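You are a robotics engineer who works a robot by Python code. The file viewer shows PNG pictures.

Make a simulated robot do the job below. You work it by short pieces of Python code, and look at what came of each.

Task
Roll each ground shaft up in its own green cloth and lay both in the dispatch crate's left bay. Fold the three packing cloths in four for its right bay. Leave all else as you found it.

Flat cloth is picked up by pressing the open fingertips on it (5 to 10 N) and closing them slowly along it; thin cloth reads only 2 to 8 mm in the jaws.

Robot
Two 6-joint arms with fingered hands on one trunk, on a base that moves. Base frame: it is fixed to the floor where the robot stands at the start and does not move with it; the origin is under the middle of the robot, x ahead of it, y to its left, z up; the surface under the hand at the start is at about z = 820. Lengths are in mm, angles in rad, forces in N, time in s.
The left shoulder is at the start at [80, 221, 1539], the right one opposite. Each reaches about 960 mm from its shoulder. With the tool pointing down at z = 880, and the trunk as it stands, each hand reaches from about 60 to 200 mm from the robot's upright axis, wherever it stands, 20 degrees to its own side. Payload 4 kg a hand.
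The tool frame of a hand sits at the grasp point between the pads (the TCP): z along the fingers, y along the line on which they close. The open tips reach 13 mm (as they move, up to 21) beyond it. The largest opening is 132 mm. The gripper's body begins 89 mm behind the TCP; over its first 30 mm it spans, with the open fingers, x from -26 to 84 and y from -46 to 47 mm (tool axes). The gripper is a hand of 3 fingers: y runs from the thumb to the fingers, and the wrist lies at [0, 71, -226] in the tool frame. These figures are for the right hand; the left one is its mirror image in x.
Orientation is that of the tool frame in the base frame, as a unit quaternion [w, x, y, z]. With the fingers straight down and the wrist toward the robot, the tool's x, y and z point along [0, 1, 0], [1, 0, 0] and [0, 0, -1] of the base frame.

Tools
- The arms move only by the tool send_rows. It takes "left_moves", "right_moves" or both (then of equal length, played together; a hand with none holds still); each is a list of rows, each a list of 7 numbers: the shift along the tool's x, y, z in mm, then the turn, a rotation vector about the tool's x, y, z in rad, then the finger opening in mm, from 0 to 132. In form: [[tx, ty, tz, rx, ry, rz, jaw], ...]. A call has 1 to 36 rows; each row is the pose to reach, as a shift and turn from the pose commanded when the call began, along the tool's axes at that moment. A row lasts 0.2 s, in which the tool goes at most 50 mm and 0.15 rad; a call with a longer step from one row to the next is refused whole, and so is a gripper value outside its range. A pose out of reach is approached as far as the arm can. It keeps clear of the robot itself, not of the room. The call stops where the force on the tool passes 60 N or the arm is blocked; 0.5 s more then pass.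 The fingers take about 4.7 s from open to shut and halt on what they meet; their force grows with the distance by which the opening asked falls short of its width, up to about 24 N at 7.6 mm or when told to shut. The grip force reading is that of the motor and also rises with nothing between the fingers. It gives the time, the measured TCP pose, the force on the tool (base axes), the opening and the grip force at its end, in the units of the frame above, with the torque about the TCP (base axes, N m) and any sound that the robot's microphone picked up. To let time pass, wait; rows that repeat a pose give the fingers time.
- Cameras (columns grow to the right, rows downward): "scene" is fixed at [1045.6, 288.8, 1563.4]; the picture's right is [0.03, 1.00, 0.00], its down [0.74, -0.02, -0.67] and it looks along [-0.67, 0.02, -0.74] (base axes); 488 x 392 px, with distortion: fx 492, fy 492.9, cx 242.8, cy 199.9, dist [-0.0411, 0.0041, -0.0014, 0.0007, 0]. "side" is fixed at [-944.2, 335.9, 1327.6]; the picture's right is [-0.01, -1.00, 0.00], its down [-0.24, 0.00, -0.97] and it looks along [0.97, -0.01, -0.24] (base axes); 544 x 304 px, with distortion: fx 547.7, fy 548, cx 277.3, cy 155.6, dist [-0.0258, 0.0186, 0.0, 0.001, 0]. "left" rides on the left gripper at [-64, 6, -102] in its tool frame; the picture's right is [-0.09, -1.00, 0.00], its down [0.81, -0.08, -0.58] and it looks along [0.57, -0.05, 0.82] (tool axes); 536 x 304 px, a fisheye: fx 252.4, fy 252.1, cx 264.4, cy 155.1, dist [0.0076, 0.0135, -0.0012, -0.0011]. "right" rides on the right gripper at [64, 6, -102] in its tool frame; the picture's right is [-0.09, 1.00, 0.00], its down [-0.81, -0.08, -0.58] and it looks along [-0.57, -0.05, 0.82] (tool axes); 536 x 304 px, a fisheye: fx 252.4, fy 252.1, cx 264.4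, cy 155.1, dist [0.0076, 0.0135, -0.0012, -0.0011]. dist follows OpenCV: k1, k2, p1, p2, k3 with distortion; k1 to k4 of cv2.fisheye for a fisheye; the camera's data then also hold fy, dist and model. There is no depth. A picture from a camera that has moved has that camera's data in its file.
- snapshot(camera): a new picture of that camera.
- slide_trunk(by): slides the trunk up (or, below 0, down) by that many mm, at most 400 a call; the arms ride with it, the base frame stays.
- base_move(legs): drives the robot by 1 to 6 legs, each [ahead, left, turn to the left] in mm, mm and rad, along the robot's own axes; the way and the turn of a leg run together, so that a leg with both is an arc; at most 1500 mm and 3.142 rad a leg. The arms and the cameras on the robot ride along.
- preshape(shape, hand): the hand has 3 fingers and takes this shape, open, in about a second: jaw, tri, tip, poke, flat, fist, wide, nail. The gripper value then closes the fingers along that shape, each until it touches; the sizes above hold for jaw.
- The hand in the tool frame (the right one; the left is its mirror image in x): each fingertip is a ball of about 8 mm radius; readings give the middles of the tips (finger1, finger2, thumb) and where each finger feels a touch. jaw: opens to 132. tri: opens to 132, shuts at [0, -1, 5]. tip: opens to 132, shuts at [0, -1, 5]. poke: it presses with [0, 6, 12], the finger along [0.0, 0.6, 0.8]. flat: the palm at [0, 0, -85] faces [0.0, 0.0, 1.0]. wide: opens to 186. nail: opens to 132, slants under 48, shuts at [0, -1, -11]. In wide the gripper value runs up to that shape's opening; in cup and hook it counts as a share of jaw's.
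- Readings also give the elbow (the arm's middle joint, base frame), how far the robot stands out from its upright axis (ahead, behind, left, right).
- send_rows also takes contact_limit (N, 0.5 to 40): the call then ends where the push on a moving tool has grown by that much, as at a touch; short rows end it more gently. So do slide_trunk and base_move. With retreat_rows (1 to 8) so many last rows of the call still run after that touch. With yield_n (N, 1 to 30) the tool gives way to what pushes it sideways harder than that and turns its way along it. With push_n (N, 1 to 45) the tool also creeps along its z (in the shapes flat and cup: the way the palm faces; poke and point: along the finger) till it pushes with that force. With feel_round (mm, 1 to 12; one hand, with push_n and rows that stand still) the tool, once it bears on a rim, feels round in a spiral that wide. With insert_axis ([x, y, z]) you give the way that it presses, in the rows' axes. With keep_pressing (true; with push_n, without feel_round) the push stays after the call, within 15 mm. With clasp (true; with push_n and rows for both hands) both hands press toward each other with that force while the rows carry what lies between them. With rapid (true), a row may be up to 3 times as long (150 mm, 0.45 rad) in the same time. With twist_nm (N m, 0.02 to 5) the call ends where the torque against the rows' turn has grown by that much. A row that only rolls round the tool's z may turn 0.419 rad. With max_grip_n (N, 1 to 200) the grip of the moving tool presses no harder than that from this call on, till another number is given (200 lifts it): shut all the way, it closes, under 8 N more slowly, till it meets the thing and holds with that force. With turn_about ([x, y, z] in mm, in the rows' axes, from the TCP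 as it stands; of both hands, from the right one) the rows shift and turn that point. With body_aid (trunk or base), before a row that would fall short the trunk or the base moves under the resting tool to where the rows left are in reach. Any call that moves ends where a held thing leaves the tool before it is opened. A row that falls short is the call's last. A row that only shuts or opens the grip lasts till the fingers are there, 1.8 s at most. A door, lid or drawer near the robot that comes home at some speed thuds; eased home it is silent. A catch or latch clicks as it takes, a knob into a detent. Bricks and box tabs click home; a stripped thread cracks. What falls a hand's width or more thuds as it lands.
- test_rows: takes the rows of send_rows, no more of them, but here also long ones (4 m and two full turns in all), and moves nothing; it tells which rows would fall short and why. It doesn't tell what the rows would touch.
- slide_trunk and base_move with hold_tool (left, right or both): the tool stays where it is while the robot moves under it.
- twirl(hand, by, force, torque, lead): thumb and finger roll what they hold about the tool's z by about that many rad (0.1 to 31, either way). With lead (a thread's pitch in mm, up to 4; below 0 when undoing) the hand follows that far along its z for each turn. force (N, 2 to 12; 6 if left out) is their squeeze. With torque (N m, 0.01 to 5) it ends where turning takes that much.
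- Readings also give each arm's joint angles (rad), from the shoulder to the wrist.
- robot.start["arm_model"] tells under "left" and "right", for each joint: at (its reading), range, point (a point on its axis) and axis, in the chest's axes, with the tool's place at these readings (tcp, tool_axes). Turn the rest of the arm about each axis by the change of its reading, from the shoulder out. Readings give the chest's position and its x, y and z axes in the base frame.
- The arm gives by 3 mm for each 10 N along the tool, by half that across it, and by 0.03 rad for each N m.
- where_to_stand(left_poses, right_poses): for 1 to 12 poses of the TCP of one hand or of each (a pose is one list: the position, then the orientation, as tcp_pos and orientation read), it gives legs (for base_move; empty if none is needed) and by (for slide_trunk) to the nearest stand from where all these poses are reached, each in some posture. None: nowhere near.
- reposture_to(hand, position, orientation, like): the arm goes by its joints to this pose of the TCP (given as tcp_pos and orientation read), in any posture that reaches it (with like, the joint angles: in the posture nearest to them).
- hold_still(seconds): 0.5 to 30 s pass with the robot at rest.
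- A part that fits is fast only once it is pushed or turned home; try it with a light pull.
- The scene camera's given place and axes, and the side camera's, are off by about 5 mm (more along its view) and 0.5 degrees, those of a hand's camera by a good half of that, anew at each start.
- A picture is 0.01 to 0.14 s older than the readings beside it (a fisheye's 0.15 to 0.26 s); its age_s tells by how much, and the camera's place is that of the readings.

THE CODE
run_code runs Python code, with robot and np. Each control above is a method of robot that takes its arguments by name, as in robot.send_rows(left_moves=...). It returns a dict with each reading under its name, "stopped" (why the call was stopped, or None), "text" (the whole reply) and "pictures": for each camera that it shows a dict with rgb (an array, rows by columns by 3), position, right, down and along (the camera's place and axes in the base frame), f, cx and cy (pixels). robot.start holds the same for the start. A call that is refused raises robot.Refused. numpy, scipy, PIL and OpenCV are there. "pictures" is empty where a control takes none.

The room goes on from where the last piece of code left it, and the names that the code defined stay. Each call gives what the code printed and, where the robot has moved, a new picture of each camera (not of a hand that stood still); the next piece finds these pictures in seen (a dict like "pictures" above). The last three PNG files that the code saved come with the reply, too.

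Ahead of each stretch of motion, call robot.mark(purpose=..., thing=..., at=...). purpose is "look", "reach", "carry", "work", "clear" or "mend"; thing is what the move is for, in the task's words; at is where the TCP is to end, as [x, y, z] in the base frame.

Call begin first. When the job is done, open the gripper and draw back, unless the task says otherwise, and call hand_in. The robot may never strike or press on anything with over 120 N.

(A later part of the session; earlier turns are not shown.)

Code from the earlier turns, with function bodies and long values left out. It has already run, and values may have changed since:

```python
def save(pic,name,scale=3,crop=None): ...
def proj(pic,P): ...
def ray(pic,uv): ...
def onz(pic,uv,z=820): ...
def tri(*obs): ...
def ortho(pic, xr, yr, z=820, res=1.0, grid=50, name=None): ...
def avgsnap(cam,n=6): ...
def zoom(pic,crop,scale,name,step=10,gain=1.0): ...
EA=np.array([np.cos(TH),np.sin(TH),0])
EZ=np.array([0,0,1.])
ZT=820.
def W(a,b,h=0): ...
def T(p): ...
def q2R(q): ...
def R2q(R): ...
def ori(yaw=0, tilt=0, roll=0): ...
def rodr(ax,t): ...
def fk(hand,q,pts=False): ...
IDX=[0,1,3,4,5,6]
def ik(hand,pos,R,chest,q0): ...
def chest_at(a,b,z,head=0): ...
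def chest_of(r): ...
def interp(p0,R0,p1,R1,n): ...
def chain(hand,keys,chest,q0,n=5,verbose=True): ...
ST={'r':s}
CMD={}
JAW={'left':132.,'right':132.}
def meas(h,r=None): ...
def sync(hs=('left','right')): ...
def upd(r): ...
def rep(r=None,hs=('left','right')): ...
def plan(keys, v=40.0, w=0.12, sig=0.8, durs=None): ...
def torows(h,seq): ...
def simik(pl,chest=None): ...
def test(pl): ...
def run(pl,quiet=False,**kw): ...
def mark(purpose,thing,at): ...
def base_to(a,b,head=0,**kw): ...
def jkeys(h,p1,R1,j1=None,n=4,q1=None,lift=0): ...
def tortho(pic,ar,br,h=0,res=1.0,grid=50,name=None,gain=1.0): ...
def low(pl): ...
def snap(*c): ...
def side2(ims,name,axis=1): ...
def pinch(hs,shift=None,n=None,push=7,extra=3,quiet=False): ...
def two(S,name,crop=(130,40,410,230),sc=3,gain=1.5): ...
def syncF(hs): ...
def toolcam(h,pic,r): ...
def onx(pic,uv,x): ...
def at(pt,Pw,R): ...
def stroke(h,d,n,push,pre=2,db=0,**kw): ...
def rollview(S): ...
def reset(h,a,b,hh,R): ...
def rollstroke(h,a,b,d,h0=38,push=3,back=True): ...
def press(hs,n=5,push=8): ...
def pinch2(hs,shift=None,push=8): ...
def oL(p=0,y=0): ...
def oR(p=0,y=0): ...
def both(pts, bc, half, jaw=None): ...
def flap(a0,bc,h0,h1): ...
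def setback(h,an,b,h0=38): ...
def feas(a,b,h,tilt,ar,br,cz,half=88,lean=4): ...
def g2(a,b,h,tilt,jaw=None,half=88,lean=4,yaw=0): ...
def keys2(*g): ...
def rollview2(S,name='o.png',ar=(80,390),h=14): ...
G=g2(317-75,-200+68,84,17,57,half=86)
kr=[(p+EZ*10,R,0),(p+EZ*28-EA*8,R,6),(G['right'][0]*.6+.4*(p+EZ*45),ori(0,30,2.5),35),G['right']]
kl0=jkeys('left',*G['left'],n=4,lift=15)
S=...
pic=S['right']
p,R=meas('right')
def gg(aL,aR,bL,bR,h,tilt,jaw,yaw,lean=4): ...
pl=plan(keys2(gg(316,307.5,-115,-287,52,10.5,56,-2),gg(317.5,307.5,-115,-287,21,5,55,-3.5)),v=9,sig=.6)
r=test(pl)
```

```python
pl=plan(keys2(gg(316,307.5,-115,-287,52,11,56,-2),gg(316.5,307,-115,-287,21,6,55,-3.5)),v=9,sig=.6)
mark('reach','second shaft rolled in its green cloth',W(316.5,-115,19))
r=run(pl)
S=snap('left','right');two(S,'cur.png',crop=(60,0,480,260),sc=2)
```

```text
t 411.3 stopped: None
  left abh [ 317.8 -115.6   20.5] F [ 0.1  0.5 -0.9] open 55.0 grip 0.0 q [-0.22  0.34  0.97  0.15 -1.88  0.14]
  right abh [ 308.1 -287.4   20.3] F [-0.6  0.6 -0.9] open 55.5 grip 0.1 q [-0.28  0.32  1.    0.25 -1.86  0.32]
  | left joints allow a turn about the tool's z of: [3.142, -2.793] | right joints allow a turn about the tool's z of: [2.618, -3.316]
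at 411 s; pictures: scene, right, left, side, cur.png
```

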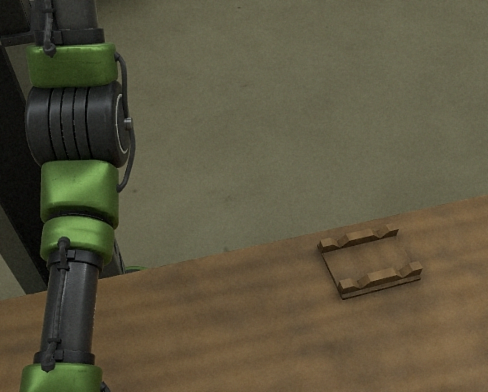

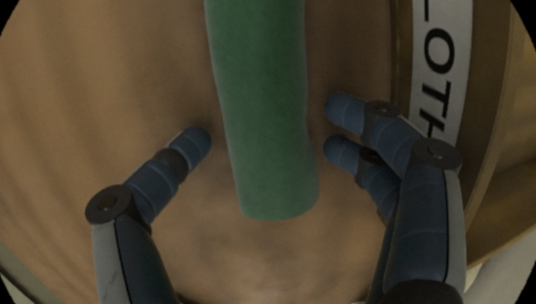

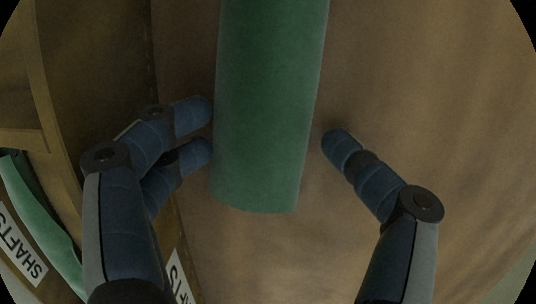

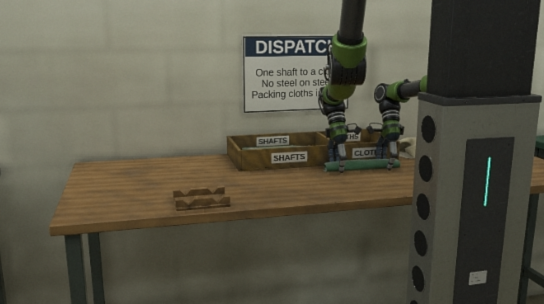

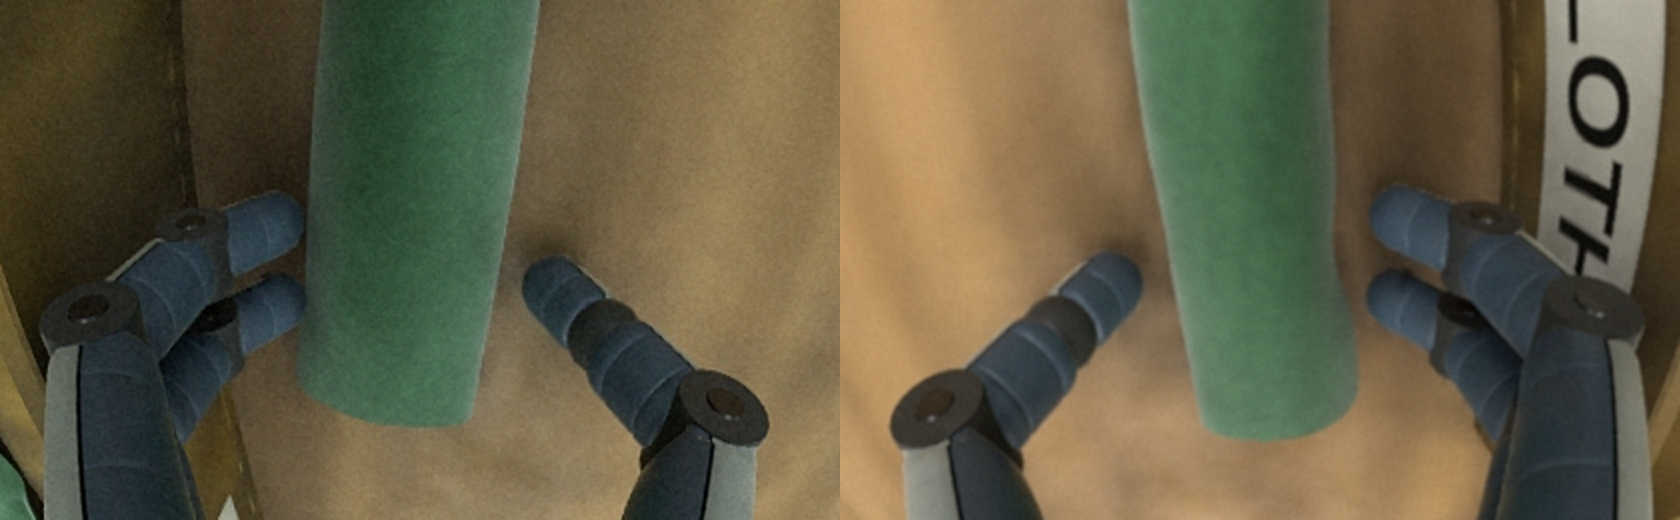

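```python
hs=['left','right']
r=press(hs,n=5,push=3);syncF(hs)
pl={}
for h,ln in(('left',-4),('right',4)):
    p,R=CMD[h];n=14;seq=[]
    for i in range(1,n+1):
        seq.append((p,ori(-3.5,6-4.5*min(1,i/5),ln),55*(1-i/n)))
    pl[h]=seq+seq[-1:]*4
r=run(pl,push_n=3)
for h in hs: print(r[h+'_fingertips'])
S=snap('left','right');two(S,'cur.png',crop=(60,0,480,260),sc=2)
```

```text
t 419.7 stopped: None
  left abh [ 319.  -116.3   12.9] F [1.7 2.8 3.8] open 17.8 grip 24.7 q [-0.22  0.43  0.8   0.15 -1.87  0.13]
  right abh [ 309.5 -287.2   13.5] F [ 1.4 -1.4  3. ] open 22.2 grip 24.0 q [-0.27  0.4   0.85  0.26 -1.85  0.3 ]
  | left_mean force: [0.39, 1.52, 2.49] | left_touch: [[-7.6, 16.1, 13.0], -, -] | right_mean force: [0.71, -0.33, 3.18] | right_touch: [-, [-16.3, 13.1, 12.3], -] | left joints allow a turn about the tool's z of: [3.142, -2.793] | right joints allow a turn about the tool's z of: [2.618, -3.316]
[[-11.6, 16.9, 5.3], [11.5, 8.3, 2.7], [0.2, -9.8, 0.2]]
[[12.3, 18.8, 4.1], [-12.5, 15.1, 4.2], [-0.2, -14.3, 0.5]]
at 420 s; pictures: scene, right, left, side, cur.png
```

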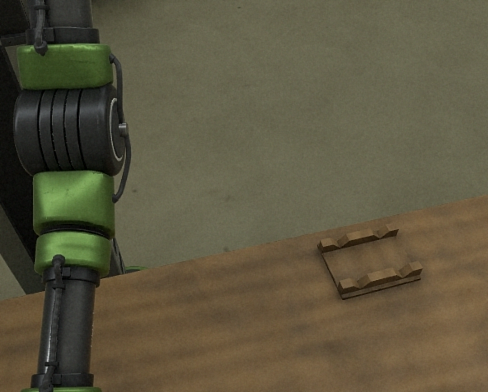

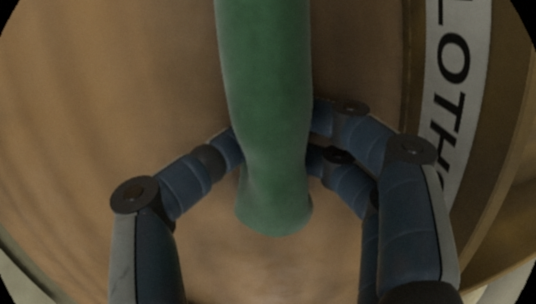

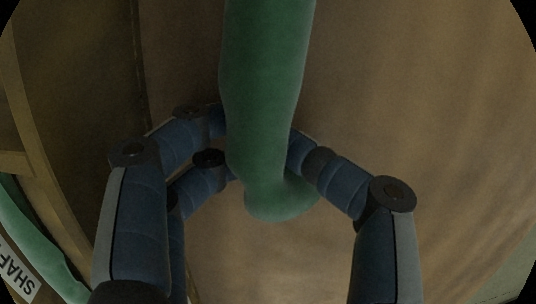

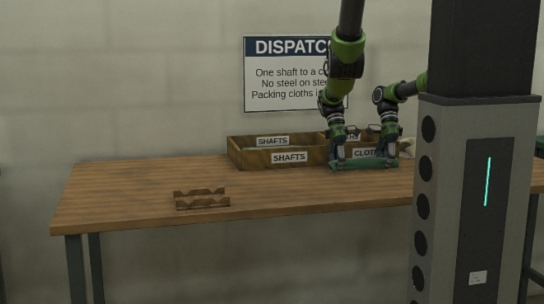

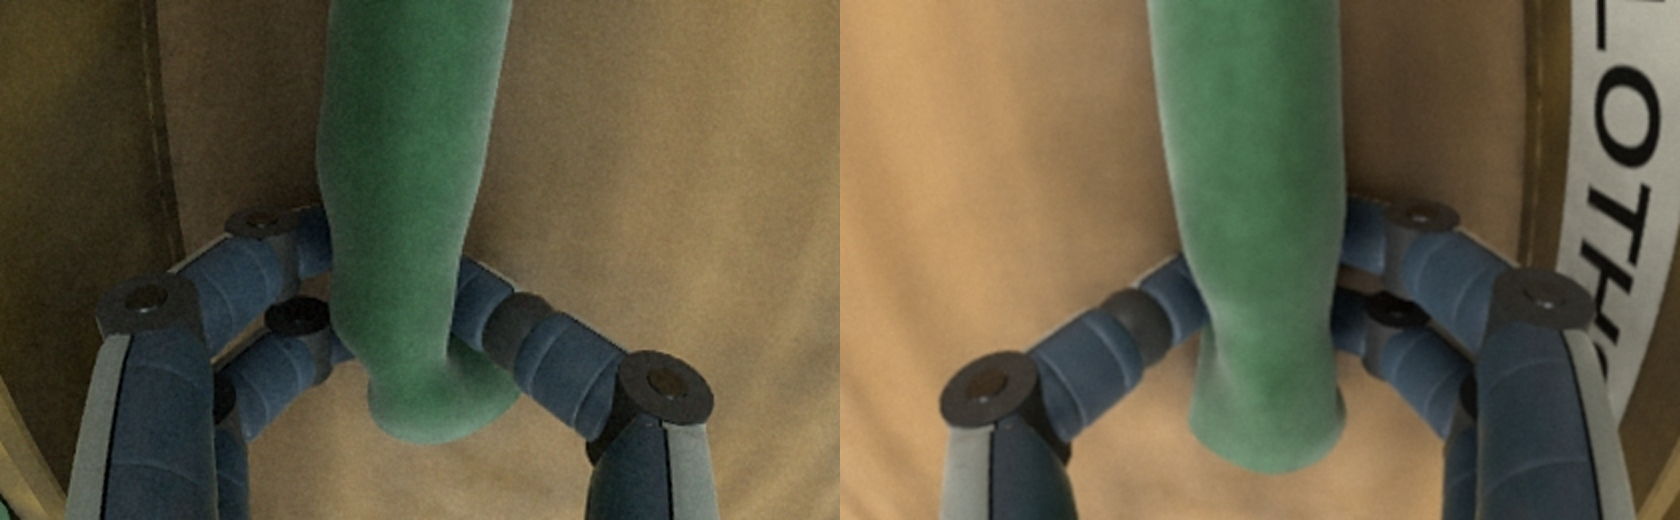

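```python
syncF(hs)
pl=plan(keys2(gg(317,309,-116,-287,26,3.5,0,-3),gg(315,310,-116,-287,48,9,0,-2)),v=5,sig=.6)
simik(pl)
mark('carry','second shaft rolled in its green cloth',W(472,126,24))
r=run(pl)
for h in hs: print(r[h+'_fingertips'])
S=snap('left','right');two(S,'cur.png',crop=(60,0,480,260),sc=2)
```

```text
ik left rows 10 worst 0.0 at 9 margin 0.06 dq 0.05 [-0.23  0.27  1.15  0.16 -1.95  0.18]
 ik right rows 10 worst 0.0 at 9 margin 0.09 dq 0.05 [-0.29  0.28  1.15  0.23 -1.92  0.32]
t 422.1 stopped: None
  left abh [ 315.  -115.5   47.9] F [ 0.5  3.2 -4.4] open 17.0 grip 23.4 q [-0.23  0.26  1.17  0.17 -1.96  0.18]
  right abh [ 309.7 -287.6   47.9] F [-1.4 -1.3 -5. ] open 17.8 grip 24.3 q [-0.29  0.27  1.17  0.23 -1.94  0.32]
  | left joints allow a turn about the tool's z of: [3.142, -2.793] | right joints allow a turn about the tool's z of: [2.618, -3.316]
[[-11.6, 16.9, 5.3], [12.9, 7.6, 1.6], [0.2, -9.8, 0.2]]
[[11.6, 15.4, 3.9], [-11.3, 10.0, 2.7], [0.0, -10.7, 0.3]]
at 422 s; pictures: scene, right, left, side, cur.png
```

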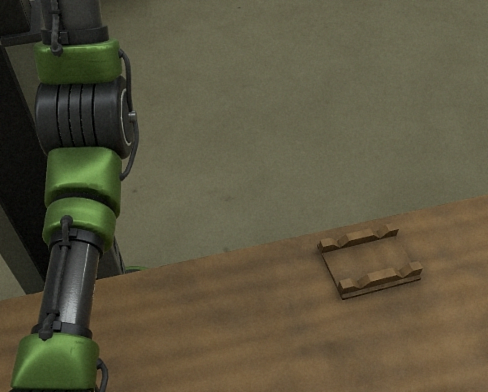

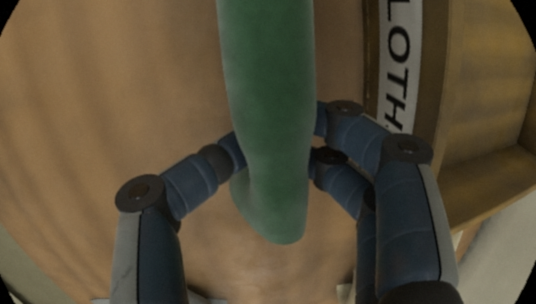

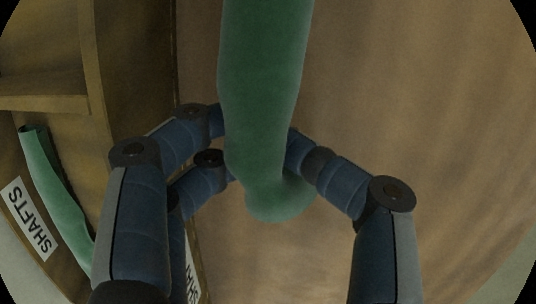

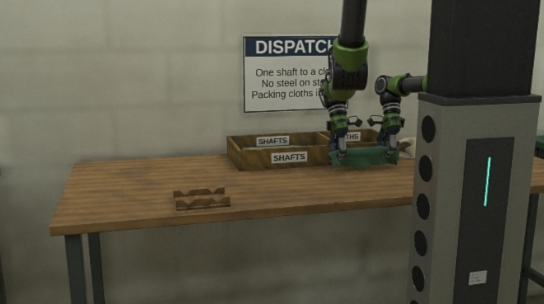

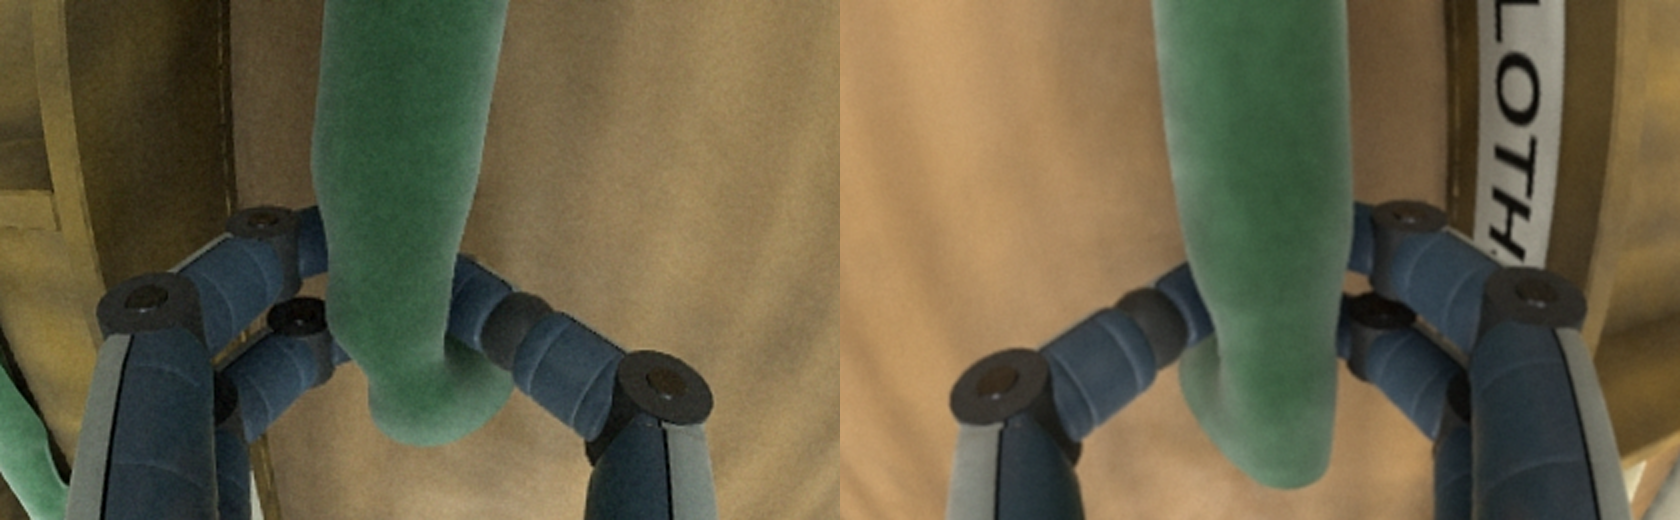

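```python
pl=plan(keys2(gg(318,315,-116,-287,80,16.5,0,-1),gg(324,324,-116,-287,130,24.5,0,0)),v=11,sig=.7)
simik(pl)
r=test(pl)
if 'short' not in r['text']:
    r=run(pl)
    S=snap('side');zoom(S['side'],(300,110,420,190),8,'z.png',gain=1.3)
    print([r[h+'_fingertips'] for h in hs])
```

```text
ik left rows 10 worst 0.0 at 9 margin 0.04 dq 0.08 [-0.25  0.09  1.63  0.13 -1.97  0.25]
 ik right rows 10 worst 0.0 at 9 margin 0.05 dq 0.07 [-0.32  0.12  1.6   0.15 -1.96  0.32]
every row is in reach
left fingertips at the last pose, as now bent (base frame): [[904.0, 84.0, 953.0], [889.0, 106.0, 950.0], [876.0, 90.0, 946.0]]
right fingertips at the last pose, as now bent (base frame): [[936.0, -60.0, 953.0], [938.0, -84.0, 950.0], [916.0, -77.0, 946.0]]
t 425.5 stopped: None
  left abh [ 323.7 -115.1  129.9] F [ 0.3 -0.5 -3.5] open 17.0 grip 24.3 q [-0.25  0.09  1.64  0.14 -1.99  0.25]
  right abh [ 324.  -287.6  129.7] F [-2.6  1.5 -6. ] open 17.5 grip 23.7 q [-0.32  0.11  1.62  0.14 -1.97  0.32]
  | left joints allow a turn about the tool's z of: [3.316, -2.618] | right joints allow a turn about the tool's z of: [2.618, -3.316]
[[[-11.6, 16.9, 5.3], [12.9, 7.6, 1.6], [0.2, -9.8, 0.2]], [[11.6, 15.4, 3.9], [-11.3, 10.0, 2.7], [0.0, -10.7, 0.3]]]
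at 425 s; pictures: scene, right, left, side, z.png
```

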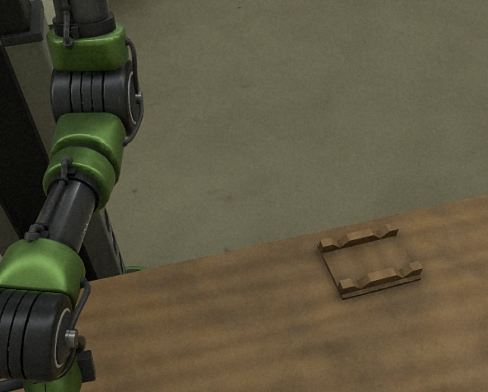

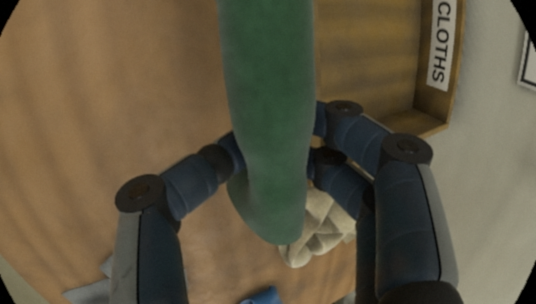

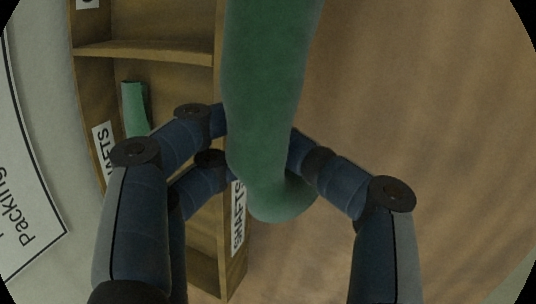

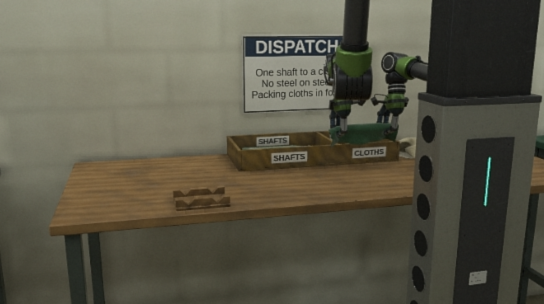

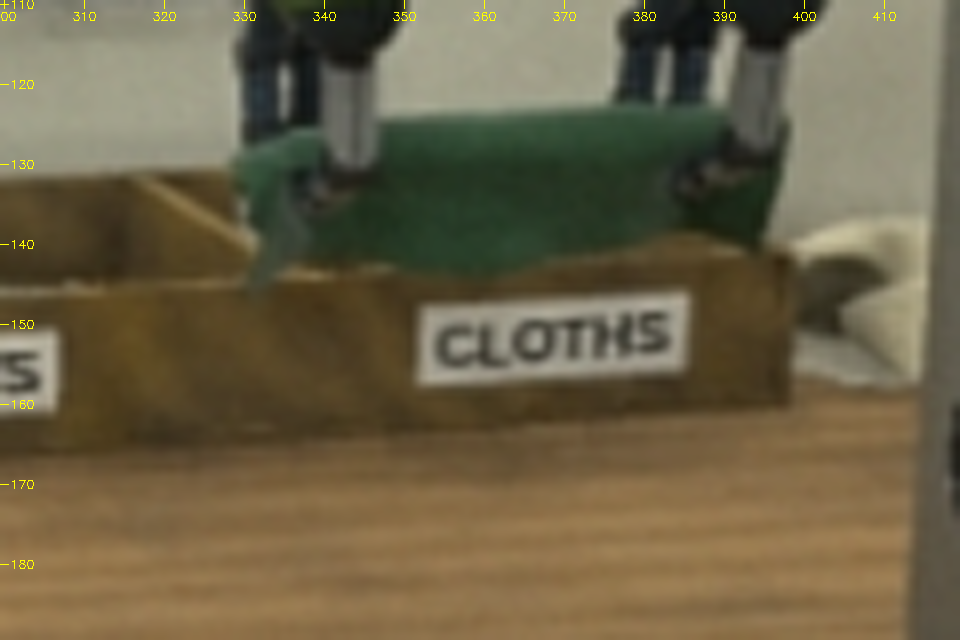

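```python
r=base_to(-68,25.5)
print([r[h+'_fingertips'] for h in hs])
S=snap('left','right','side')
side2([tortho(S['left'],(360,660),(-180,260),30,.7,50,gain=1.6),tortho(S['right'],(360,660),(-180,260),30,.7,50,gain=1.4)],'o.png')
```

```text
t 427.9 stopped: None
  left abh [441.1 133.7 129.4] F [ 0.2  0.3 -2.6] open 16.5 grip 23.9 q [-0.25  0.09  1.64  0.14 -1.99  0.25]
  right abh [441.9 -38.9 129.6] F [-2.3  1.  -5.7] open 17.5 grip 24.0 q [-0.32  0.11  1.62  0.15 -1.97  0.32]
  base ab [-69.8  32.4] head 0.0 chest z 1538.7
[[[-12.3, 15.7, 5.1], [11.5, 6.9, 0.1], [0.2, -9.8, 0.2]], [[11.6, 15.4, 3.9], [-11.3, 10.0, 2.7], [0.0, -10.7, 0.3]]]
at 428 s; pictures: scene, right, left, side, o.png
```

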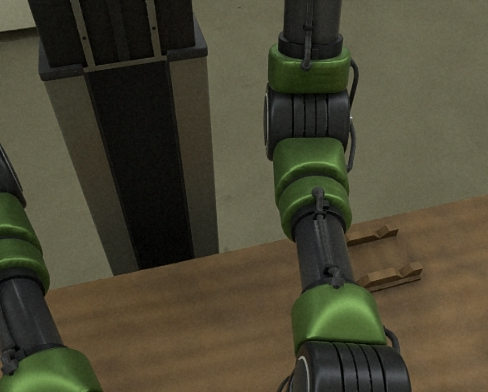

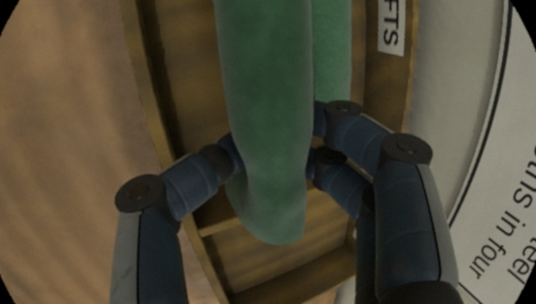

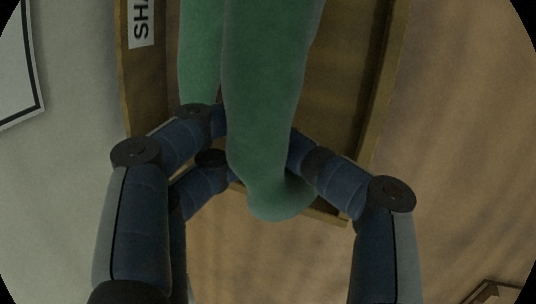

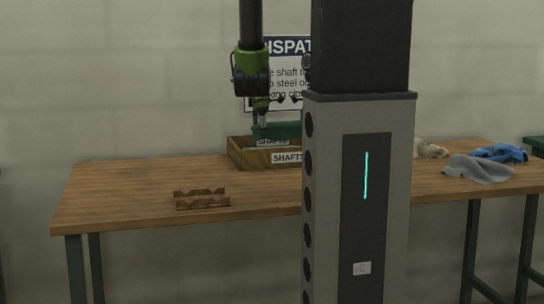

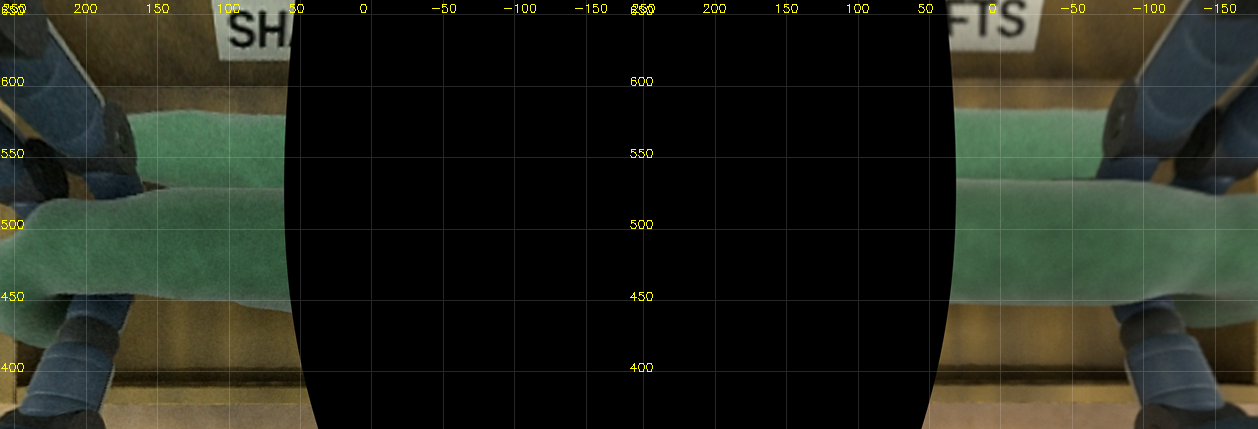

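```python
bL,bR=129,-43
pl=plan(keys2(gg(470,470,bL+2,bR+2,112,21.5,0,0),gg(486,486,bL,bR,74,14,0,0),gg(486,486,bL,bR,54,10.5,0,0),gg(475,475,bL,bR,31,7,0,0)),v=[12,12,9,7],sig=.7)
simik(pl);r=test(pl)
if 'short' not in r['text']:
    r=run(pl)
    print([r[h+'_fingertips'] for h in hs])
    S=snap('left','right');two(S,'cur.png',crop=(0,0,536,304),sc=1.5)
```

```text
ik left rows 15 worst 0.0 at 0 margin 0.03 dq 0.09 [-0.21  0.48  0.78  0.17 -1.82  0.18]
 ik right rows 15 worst 0.0 at 6 margin 0.05 dq 0.09 [-0.25  0.5   0.75  0.19 -1.79  0.21]
every row is in reach
left fingertips at the last pose, as now bent (base frame): [[994.0, 356.0, 850.0], [979.0, 377.0, 851.0], [965.0, 361.0, 850.0]]
right fingertips at the last pose, as now bent (base frame): [[1026.0, 212.0, 850.0], [1027.0, 187.0, 849.0], [1005.0, 194.0, 850.0]]
t 431.8 stopped: None
  left abh [474.5 127.9  31.4] F [ 0.1  1.3 -3.6] open 16.5 grip 23.8 q [-0.22  0.45  0.84  0.17 -1.84  0.18]
  right abh [474.6 -44.7  31.1] F [-1.  -0.5 -4.7] open 17.5 grip 24.1 q [-0.25  0.47  0.8   0.19 -1.82  0.22]
  | left joints allow a turn about the tool's z of: [3.316, -2.793] | right joints allow a turn about the tool's z of: [2.793, -3.316]
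[[[-12.3, 15.7, 5.1], [11.5, 6.9, 0.1], [0.2, -9.8, 0.2]], [[11.6, 15.4, 3.9], [-12.3, 9.2, 3.4], [0.0, -10.7, 0.3]]]
at 432 s; pictures: scene, right, left, side, cur.png
```

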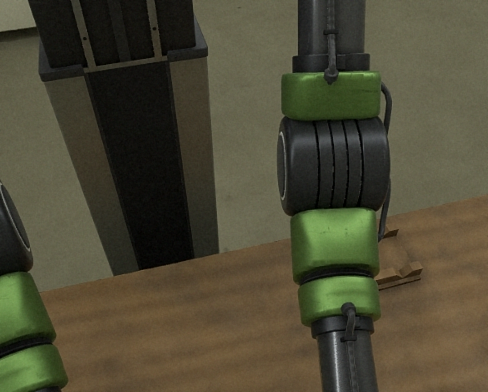

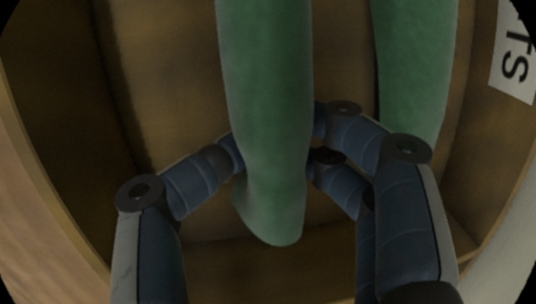

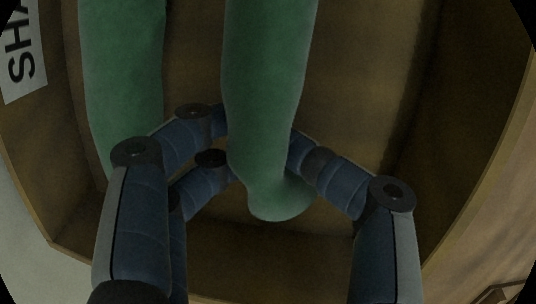

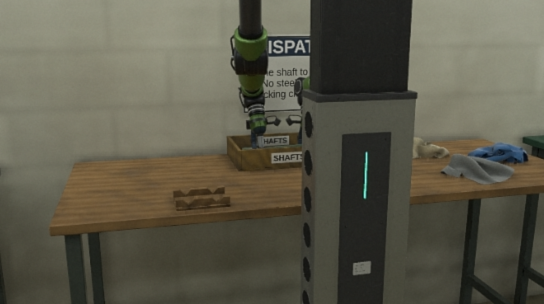

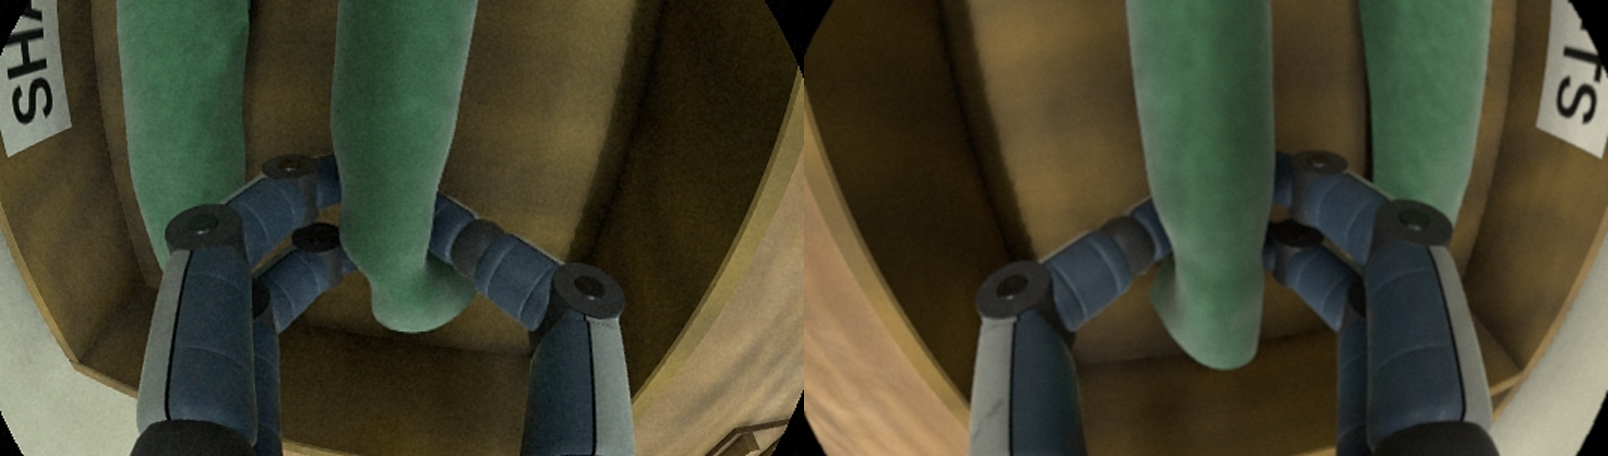

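```python
pl=plan(keys2(gg(473,473,bL,bR,22.5,4.5,0,0)),v=3,sig=.5)
simik(pl)
r=run(pl)
if not r['stopped']:
    mark('clear','second shaft rolled in its green cloth',W(473,bL,28))
    for h in hs: JAW[h]=14
    pl=plan(keys2(gg(473,473,bL,bR,23.5,4.5,30,0),gg(473,473,bL,bR,26,4.5,54,0)),durs=[5,5],sig=0)
    r=run(pl)
    S=snap('left','right');two(S,'cur.png',crop=(0,0,536,304),sc=1.5)
```

```text
ik left rows 5 worst 0.0 at 1 margin 0.19 dq 0.06 [-0.2   0.54  0.64  0.18 -1.78  0.16]
 ik right rows 5 worst 0.0 at 1 margin 0.22 dq 0.07 [-0.25  0.57  0.59  0.2  -1.75  0.2 ]
t 433.5 stopped: None
  left abh [472.7 128.1  23.6] F [ 0.4  1.  -2.2] open 16.5 grip 24.2 q [-0.21  0.51  0.71  0.18 -1.81  0.17]
  right abh [472.8 -44.5  22.7] F [-0.3  0.1 -3.6] open 17.5 grip 23.9 q [-0.25  0.53  0.66  0.2  -1.78  0.2 ]
  | left joints allow a turn about the tool's z of: [3.316, -2.793] | right joints allow a turn about the tool's z of: [2.793, -3.316]
t 436.4 stopped: None
  left abh [472.1 127.6  26.7] F [ 0.9 -0.2  0.6] open 57.2 grip 0.0 q [-0.21  0.51  0.72  0.18 -1.82  0.17]
  right abh [471.9 -44.7  26.5] F [-0.8  0.3  0. ] open 57.8 grip 0.0 q [-0.25  0.53  0.68  0.2  -1.8   0.21]
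  | right_touch: [-, -, [-5.4, -43.6, 14.1]] | left joints allow a turn about the tool's z of: [3.316, -2.793] | right joints allow a turn about the tool's z of: [2.793, -3.316]
at 436 s; pictures: scene, right, left, side, cur.png
```

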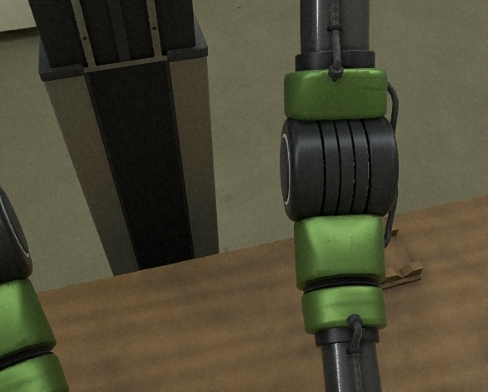

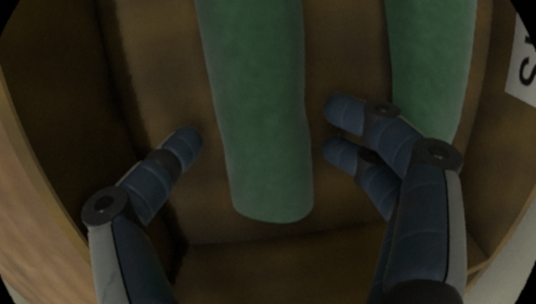

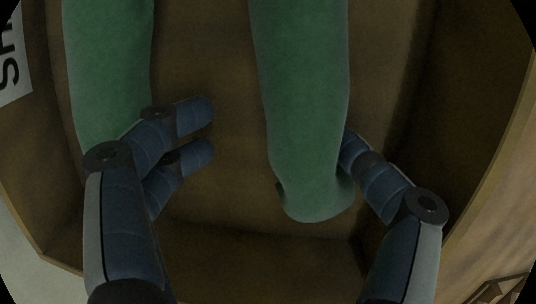

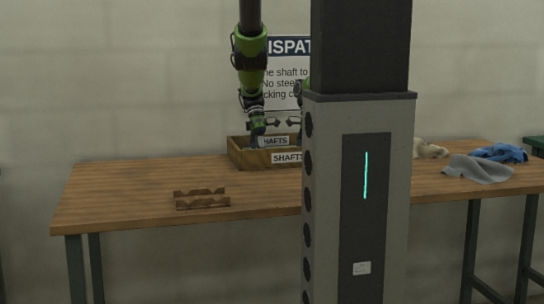

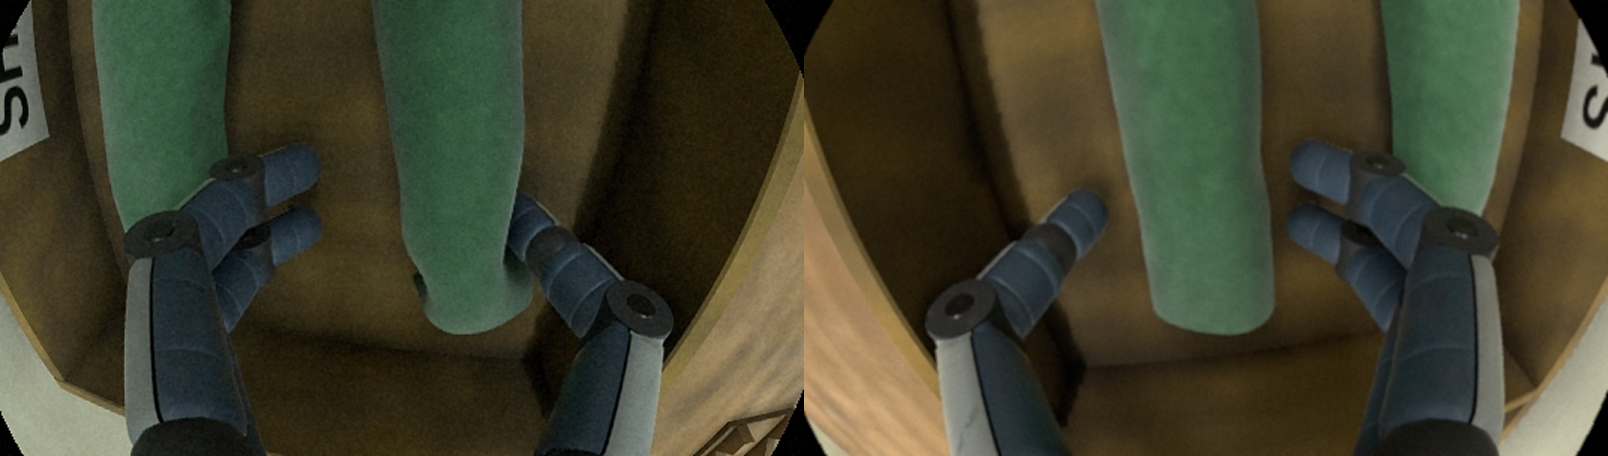

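```python
pl=plan(keys2(gg(475,472,bL,bR,46,8,54,0),gg(479,477,bL,bR,76,15,54,0),gg(476,476,bL,bR,126,25,54,0)),v=[4,7,12],sig=.6)
simik(pl)
mark('clear','second shaft rolled in its green cloth',W(476,bL,126))
r=run(pl)
S=snap('left','right');two(S,'cur.png',crop=(0,0,536,304),sc=1.5)
side2([tortho(S['left'],(360,660),(-180,260),30,.7,50,gain=1.6),tortho(S['right'],(360,660),(-180,260),30,.7,50,gain=1.4)],'o.png')
```

```text
ik left rows 16 worst 0.0 at 15 margin 0.08 dq 0.08 [-0.24  0.18  1.5   0.12 -1.93  0.23]
 ik right rows 16 worst 0.0 at 10 margin 0.09 dq 0.08 [-0.29  0.2   1.48  0.13 -1.92  0.29]
t 440.3 stopped: None
  left abh [475.3 127.9 126.6] F [-0.3 -0.9 -0.9] open 53.2 grip 0.1 q [-0.25  0.17  1.53  0.12 -1.94  0.24]
  right abh [475.  -44.1 126.2] F [-2.2  1.2 -2.9] open 53.8 grip 0.1 q [-0.29  0.19  1.51  0.13 -1.93  0.28]
  | left joints allow a turn about the tool's z of: [3.142, -2.618] | right joints allow a turn about the tool's z of: [2.618, -3.316]
at 440 s; pictures: scene, right, left, side, cur.png, o.png
```

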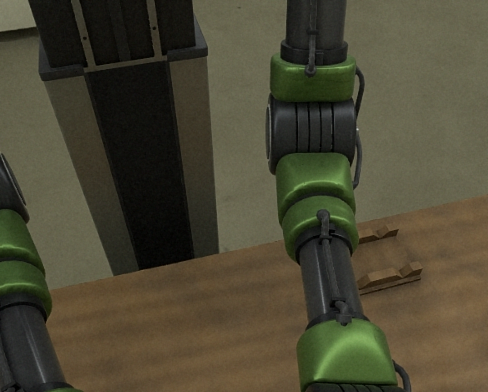

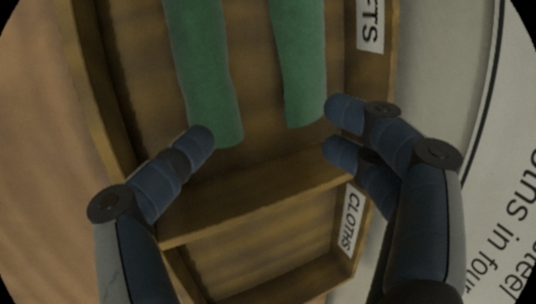

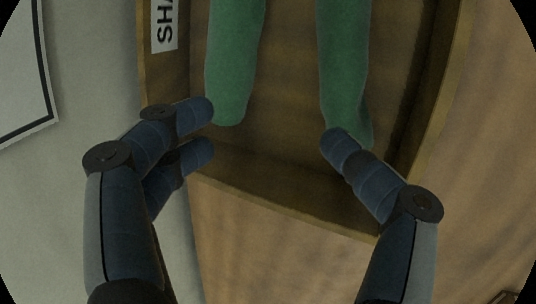

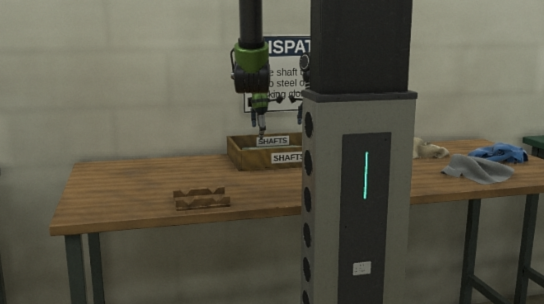

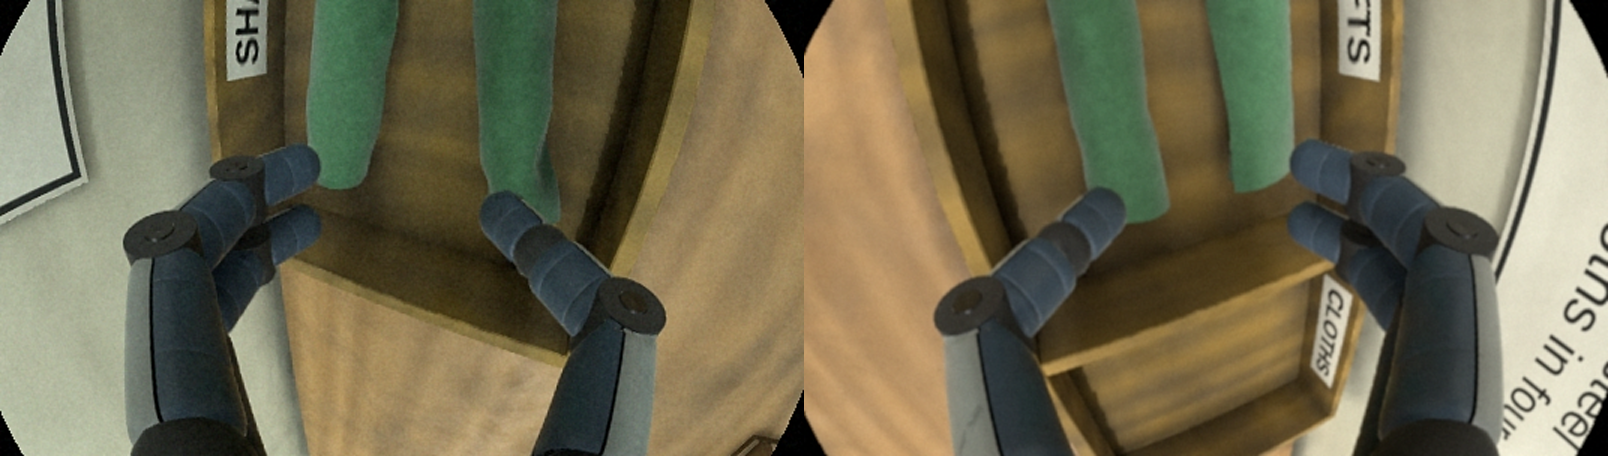

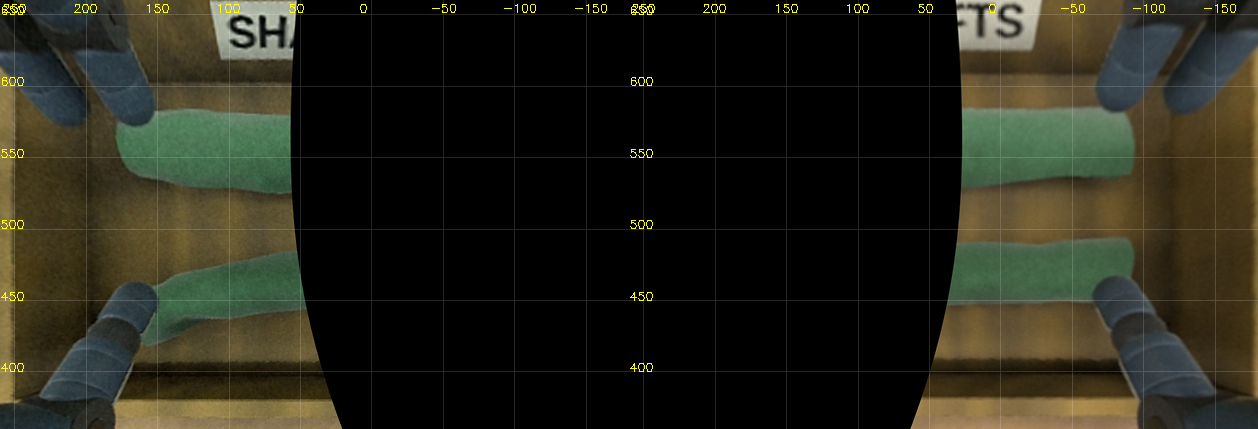

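```python
sync()
x,y,t=ST['r']['robot x, y, heading'];ar,br=T([x,y,0])[:2];print(ar,br)
ch=chest_of(ST['r'])
for h_,pt,d in((220,35,400),(220,45,400),(250,45,420),(200,40,380)):
    o=[]
    for hd,sg,Ro in(('left',1,oL(pt)),('right',-1,oR(pt))):
        k=jkeys(hd,W(ar+d,br+sg*125,h_),Ro,70,n=5)
        q=np.array(ST['r'][hd+'_joint angles'])
        for kk in k: q,e,m=ik(hd,kk[0],kk[1],ch,q)
        o.append((round(e,1),round(m,2),q[IDX].round(2)))
    print(h_,pt,d,o)
K={hd:jkeys(hd,W(ar+410,br+sg*125,230),Ro,70,n=5) for hd,sg,Ro in(('left',1,oL(42)),('right',-1,oR(42)))}
for hd in K: print([T(k[0]).round(0) for k in K[hd]])
pl=plan(K,v=35,w=.13);simik(pl);r=test(pl)
```

```text
-69.81380767967289 32.34442189590961
220 35 400 [(0.0, 0.29, array([-0.12, -0.51,  2.28,  0.68, -1.19,  1.4 ])), (0.0, 0.29, array([-0.14, -0.5 ,  2.28,  0.67, -1.18,  1.41]))]
220 45 400 [(0.0, 0.31, array([-0.14, -0.6 ,  2.25,  0.76, -0.95,  1.19])), (0.0, 0.31, array([-0.16, -0.6 ,  2.25,  0.74, -0.94,  1.22]))]
250 45 420 [(0.0, 0.26, array([-0.13, -0.53,  2.31,  0.72, -1.05,  1.27])), (0.0, 0.26, array([-0.15, -0.53,  2.31,  0.7 , -1.04,  1.29]))]
200 40 380 [(0.0, 0.32, array([-0.15, -0.61,  2.24,  0.74, -0.99,  1.25])), (0.0, 0.32, array([-0.17, -0.61,  2.24,  0.72, -0.98,  1.27]))]
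[array([459., 134., 127.]), array([436., 141., 139.]), array([407., 148., 161.]), array([374., 154., 191.]), array([340., 157., 230.])]
[array([459., -54., 126.]), array([436., -65., 137.]), array([407., -76., 159.]), array([374., -86., 190.]), array([340., -93., 230.])]
 ik left rows 15 worst 0.0 at 12 margin 0.08 dq 0.09 [-0.13 -0.54  2.28  0.72 -1.06  1.29]
 ik right rows 15 worst 0.0 at 12 margin 0.1 dq 0.09 [-0.15 -0.54  2.28  0.7  -1.05  1.31]
every row is in reach
left fingertips at the last pose, as now bent (base frame): [[842.0, 398.0, 1053.0], [824.0, 394.0, 1038.0], [848.0, 327.0, 1047.0]]
right fingertips at the last pose, as now bent (base frame): [[915.0, 86.0, 1054.0], [898.0, 82.0, 1038.0], [890.0, 152.0, 1047.0]]
at 440 s; pictures: scene, side
```

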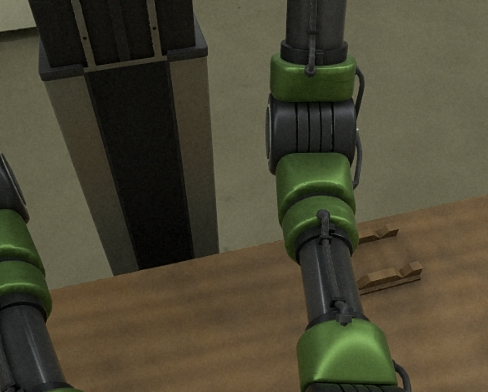

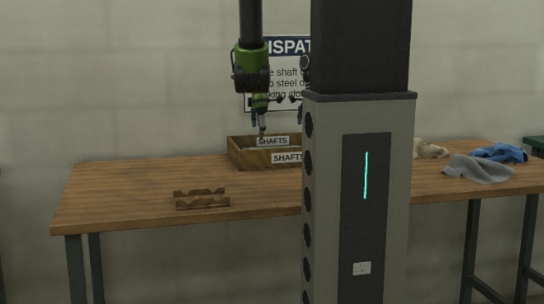

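```python
K={hd:jkeys(hd,W(ar+410,br+sg*125,230),Ro,66,n=5,lift=18) for hd,sg,Ro in(('left',1,oL(42)),('right',-1,oR(42)))}
pl=plan(K,v=35,w=.13);simik(pl)
mark('reach','grey packing cloth',W(150,-435,230))
r=run(pl)
S=snap('left','right');two(S,'cur.png',crop=(0,0,536,304),sc=1.6)
side2([tortho(S['left'],(360,660),(-180,260),30,.7,50,gain=1.6),tortho(S['right'],(360,660),(-180,260),30,.7,50,gain=1.4)],'o.png')
```

```text
ik left rows 15 worst 0.0 at 12 margin 0.08 dq 0.09 [-0.13 -0.54  2.28  0.72 -1.06  1.29]
 ik right rows 15 worst 0.0 at 11 margin 0.09 dq 0.09 [-0.15 -0.54  2.28  0.7  -1.05  1.31]
t 444.5 stopped: None
  left abh [339.9 157.2 229.7] F [ 0.3 -1.   0. ] open 64.8 grip 0.0 q [-0.13 -0.55  2.28  0.72 -1.06  1.28]
  right abh [339.9 -93.3 229.7] F [-3.1  2.1 -3.2] open 64.5 grip 0.0 q [-0.14 -0.55  2.28  0.71 -1.04  1.29]
  | left joints allow a turn about the tool's z of: [5.061, -0.698] | right joints allow a turn about the tool's z of: [0.698, -5.061]
at 445 s; pictures: scene, right, left, side, cur.png, o.png
```

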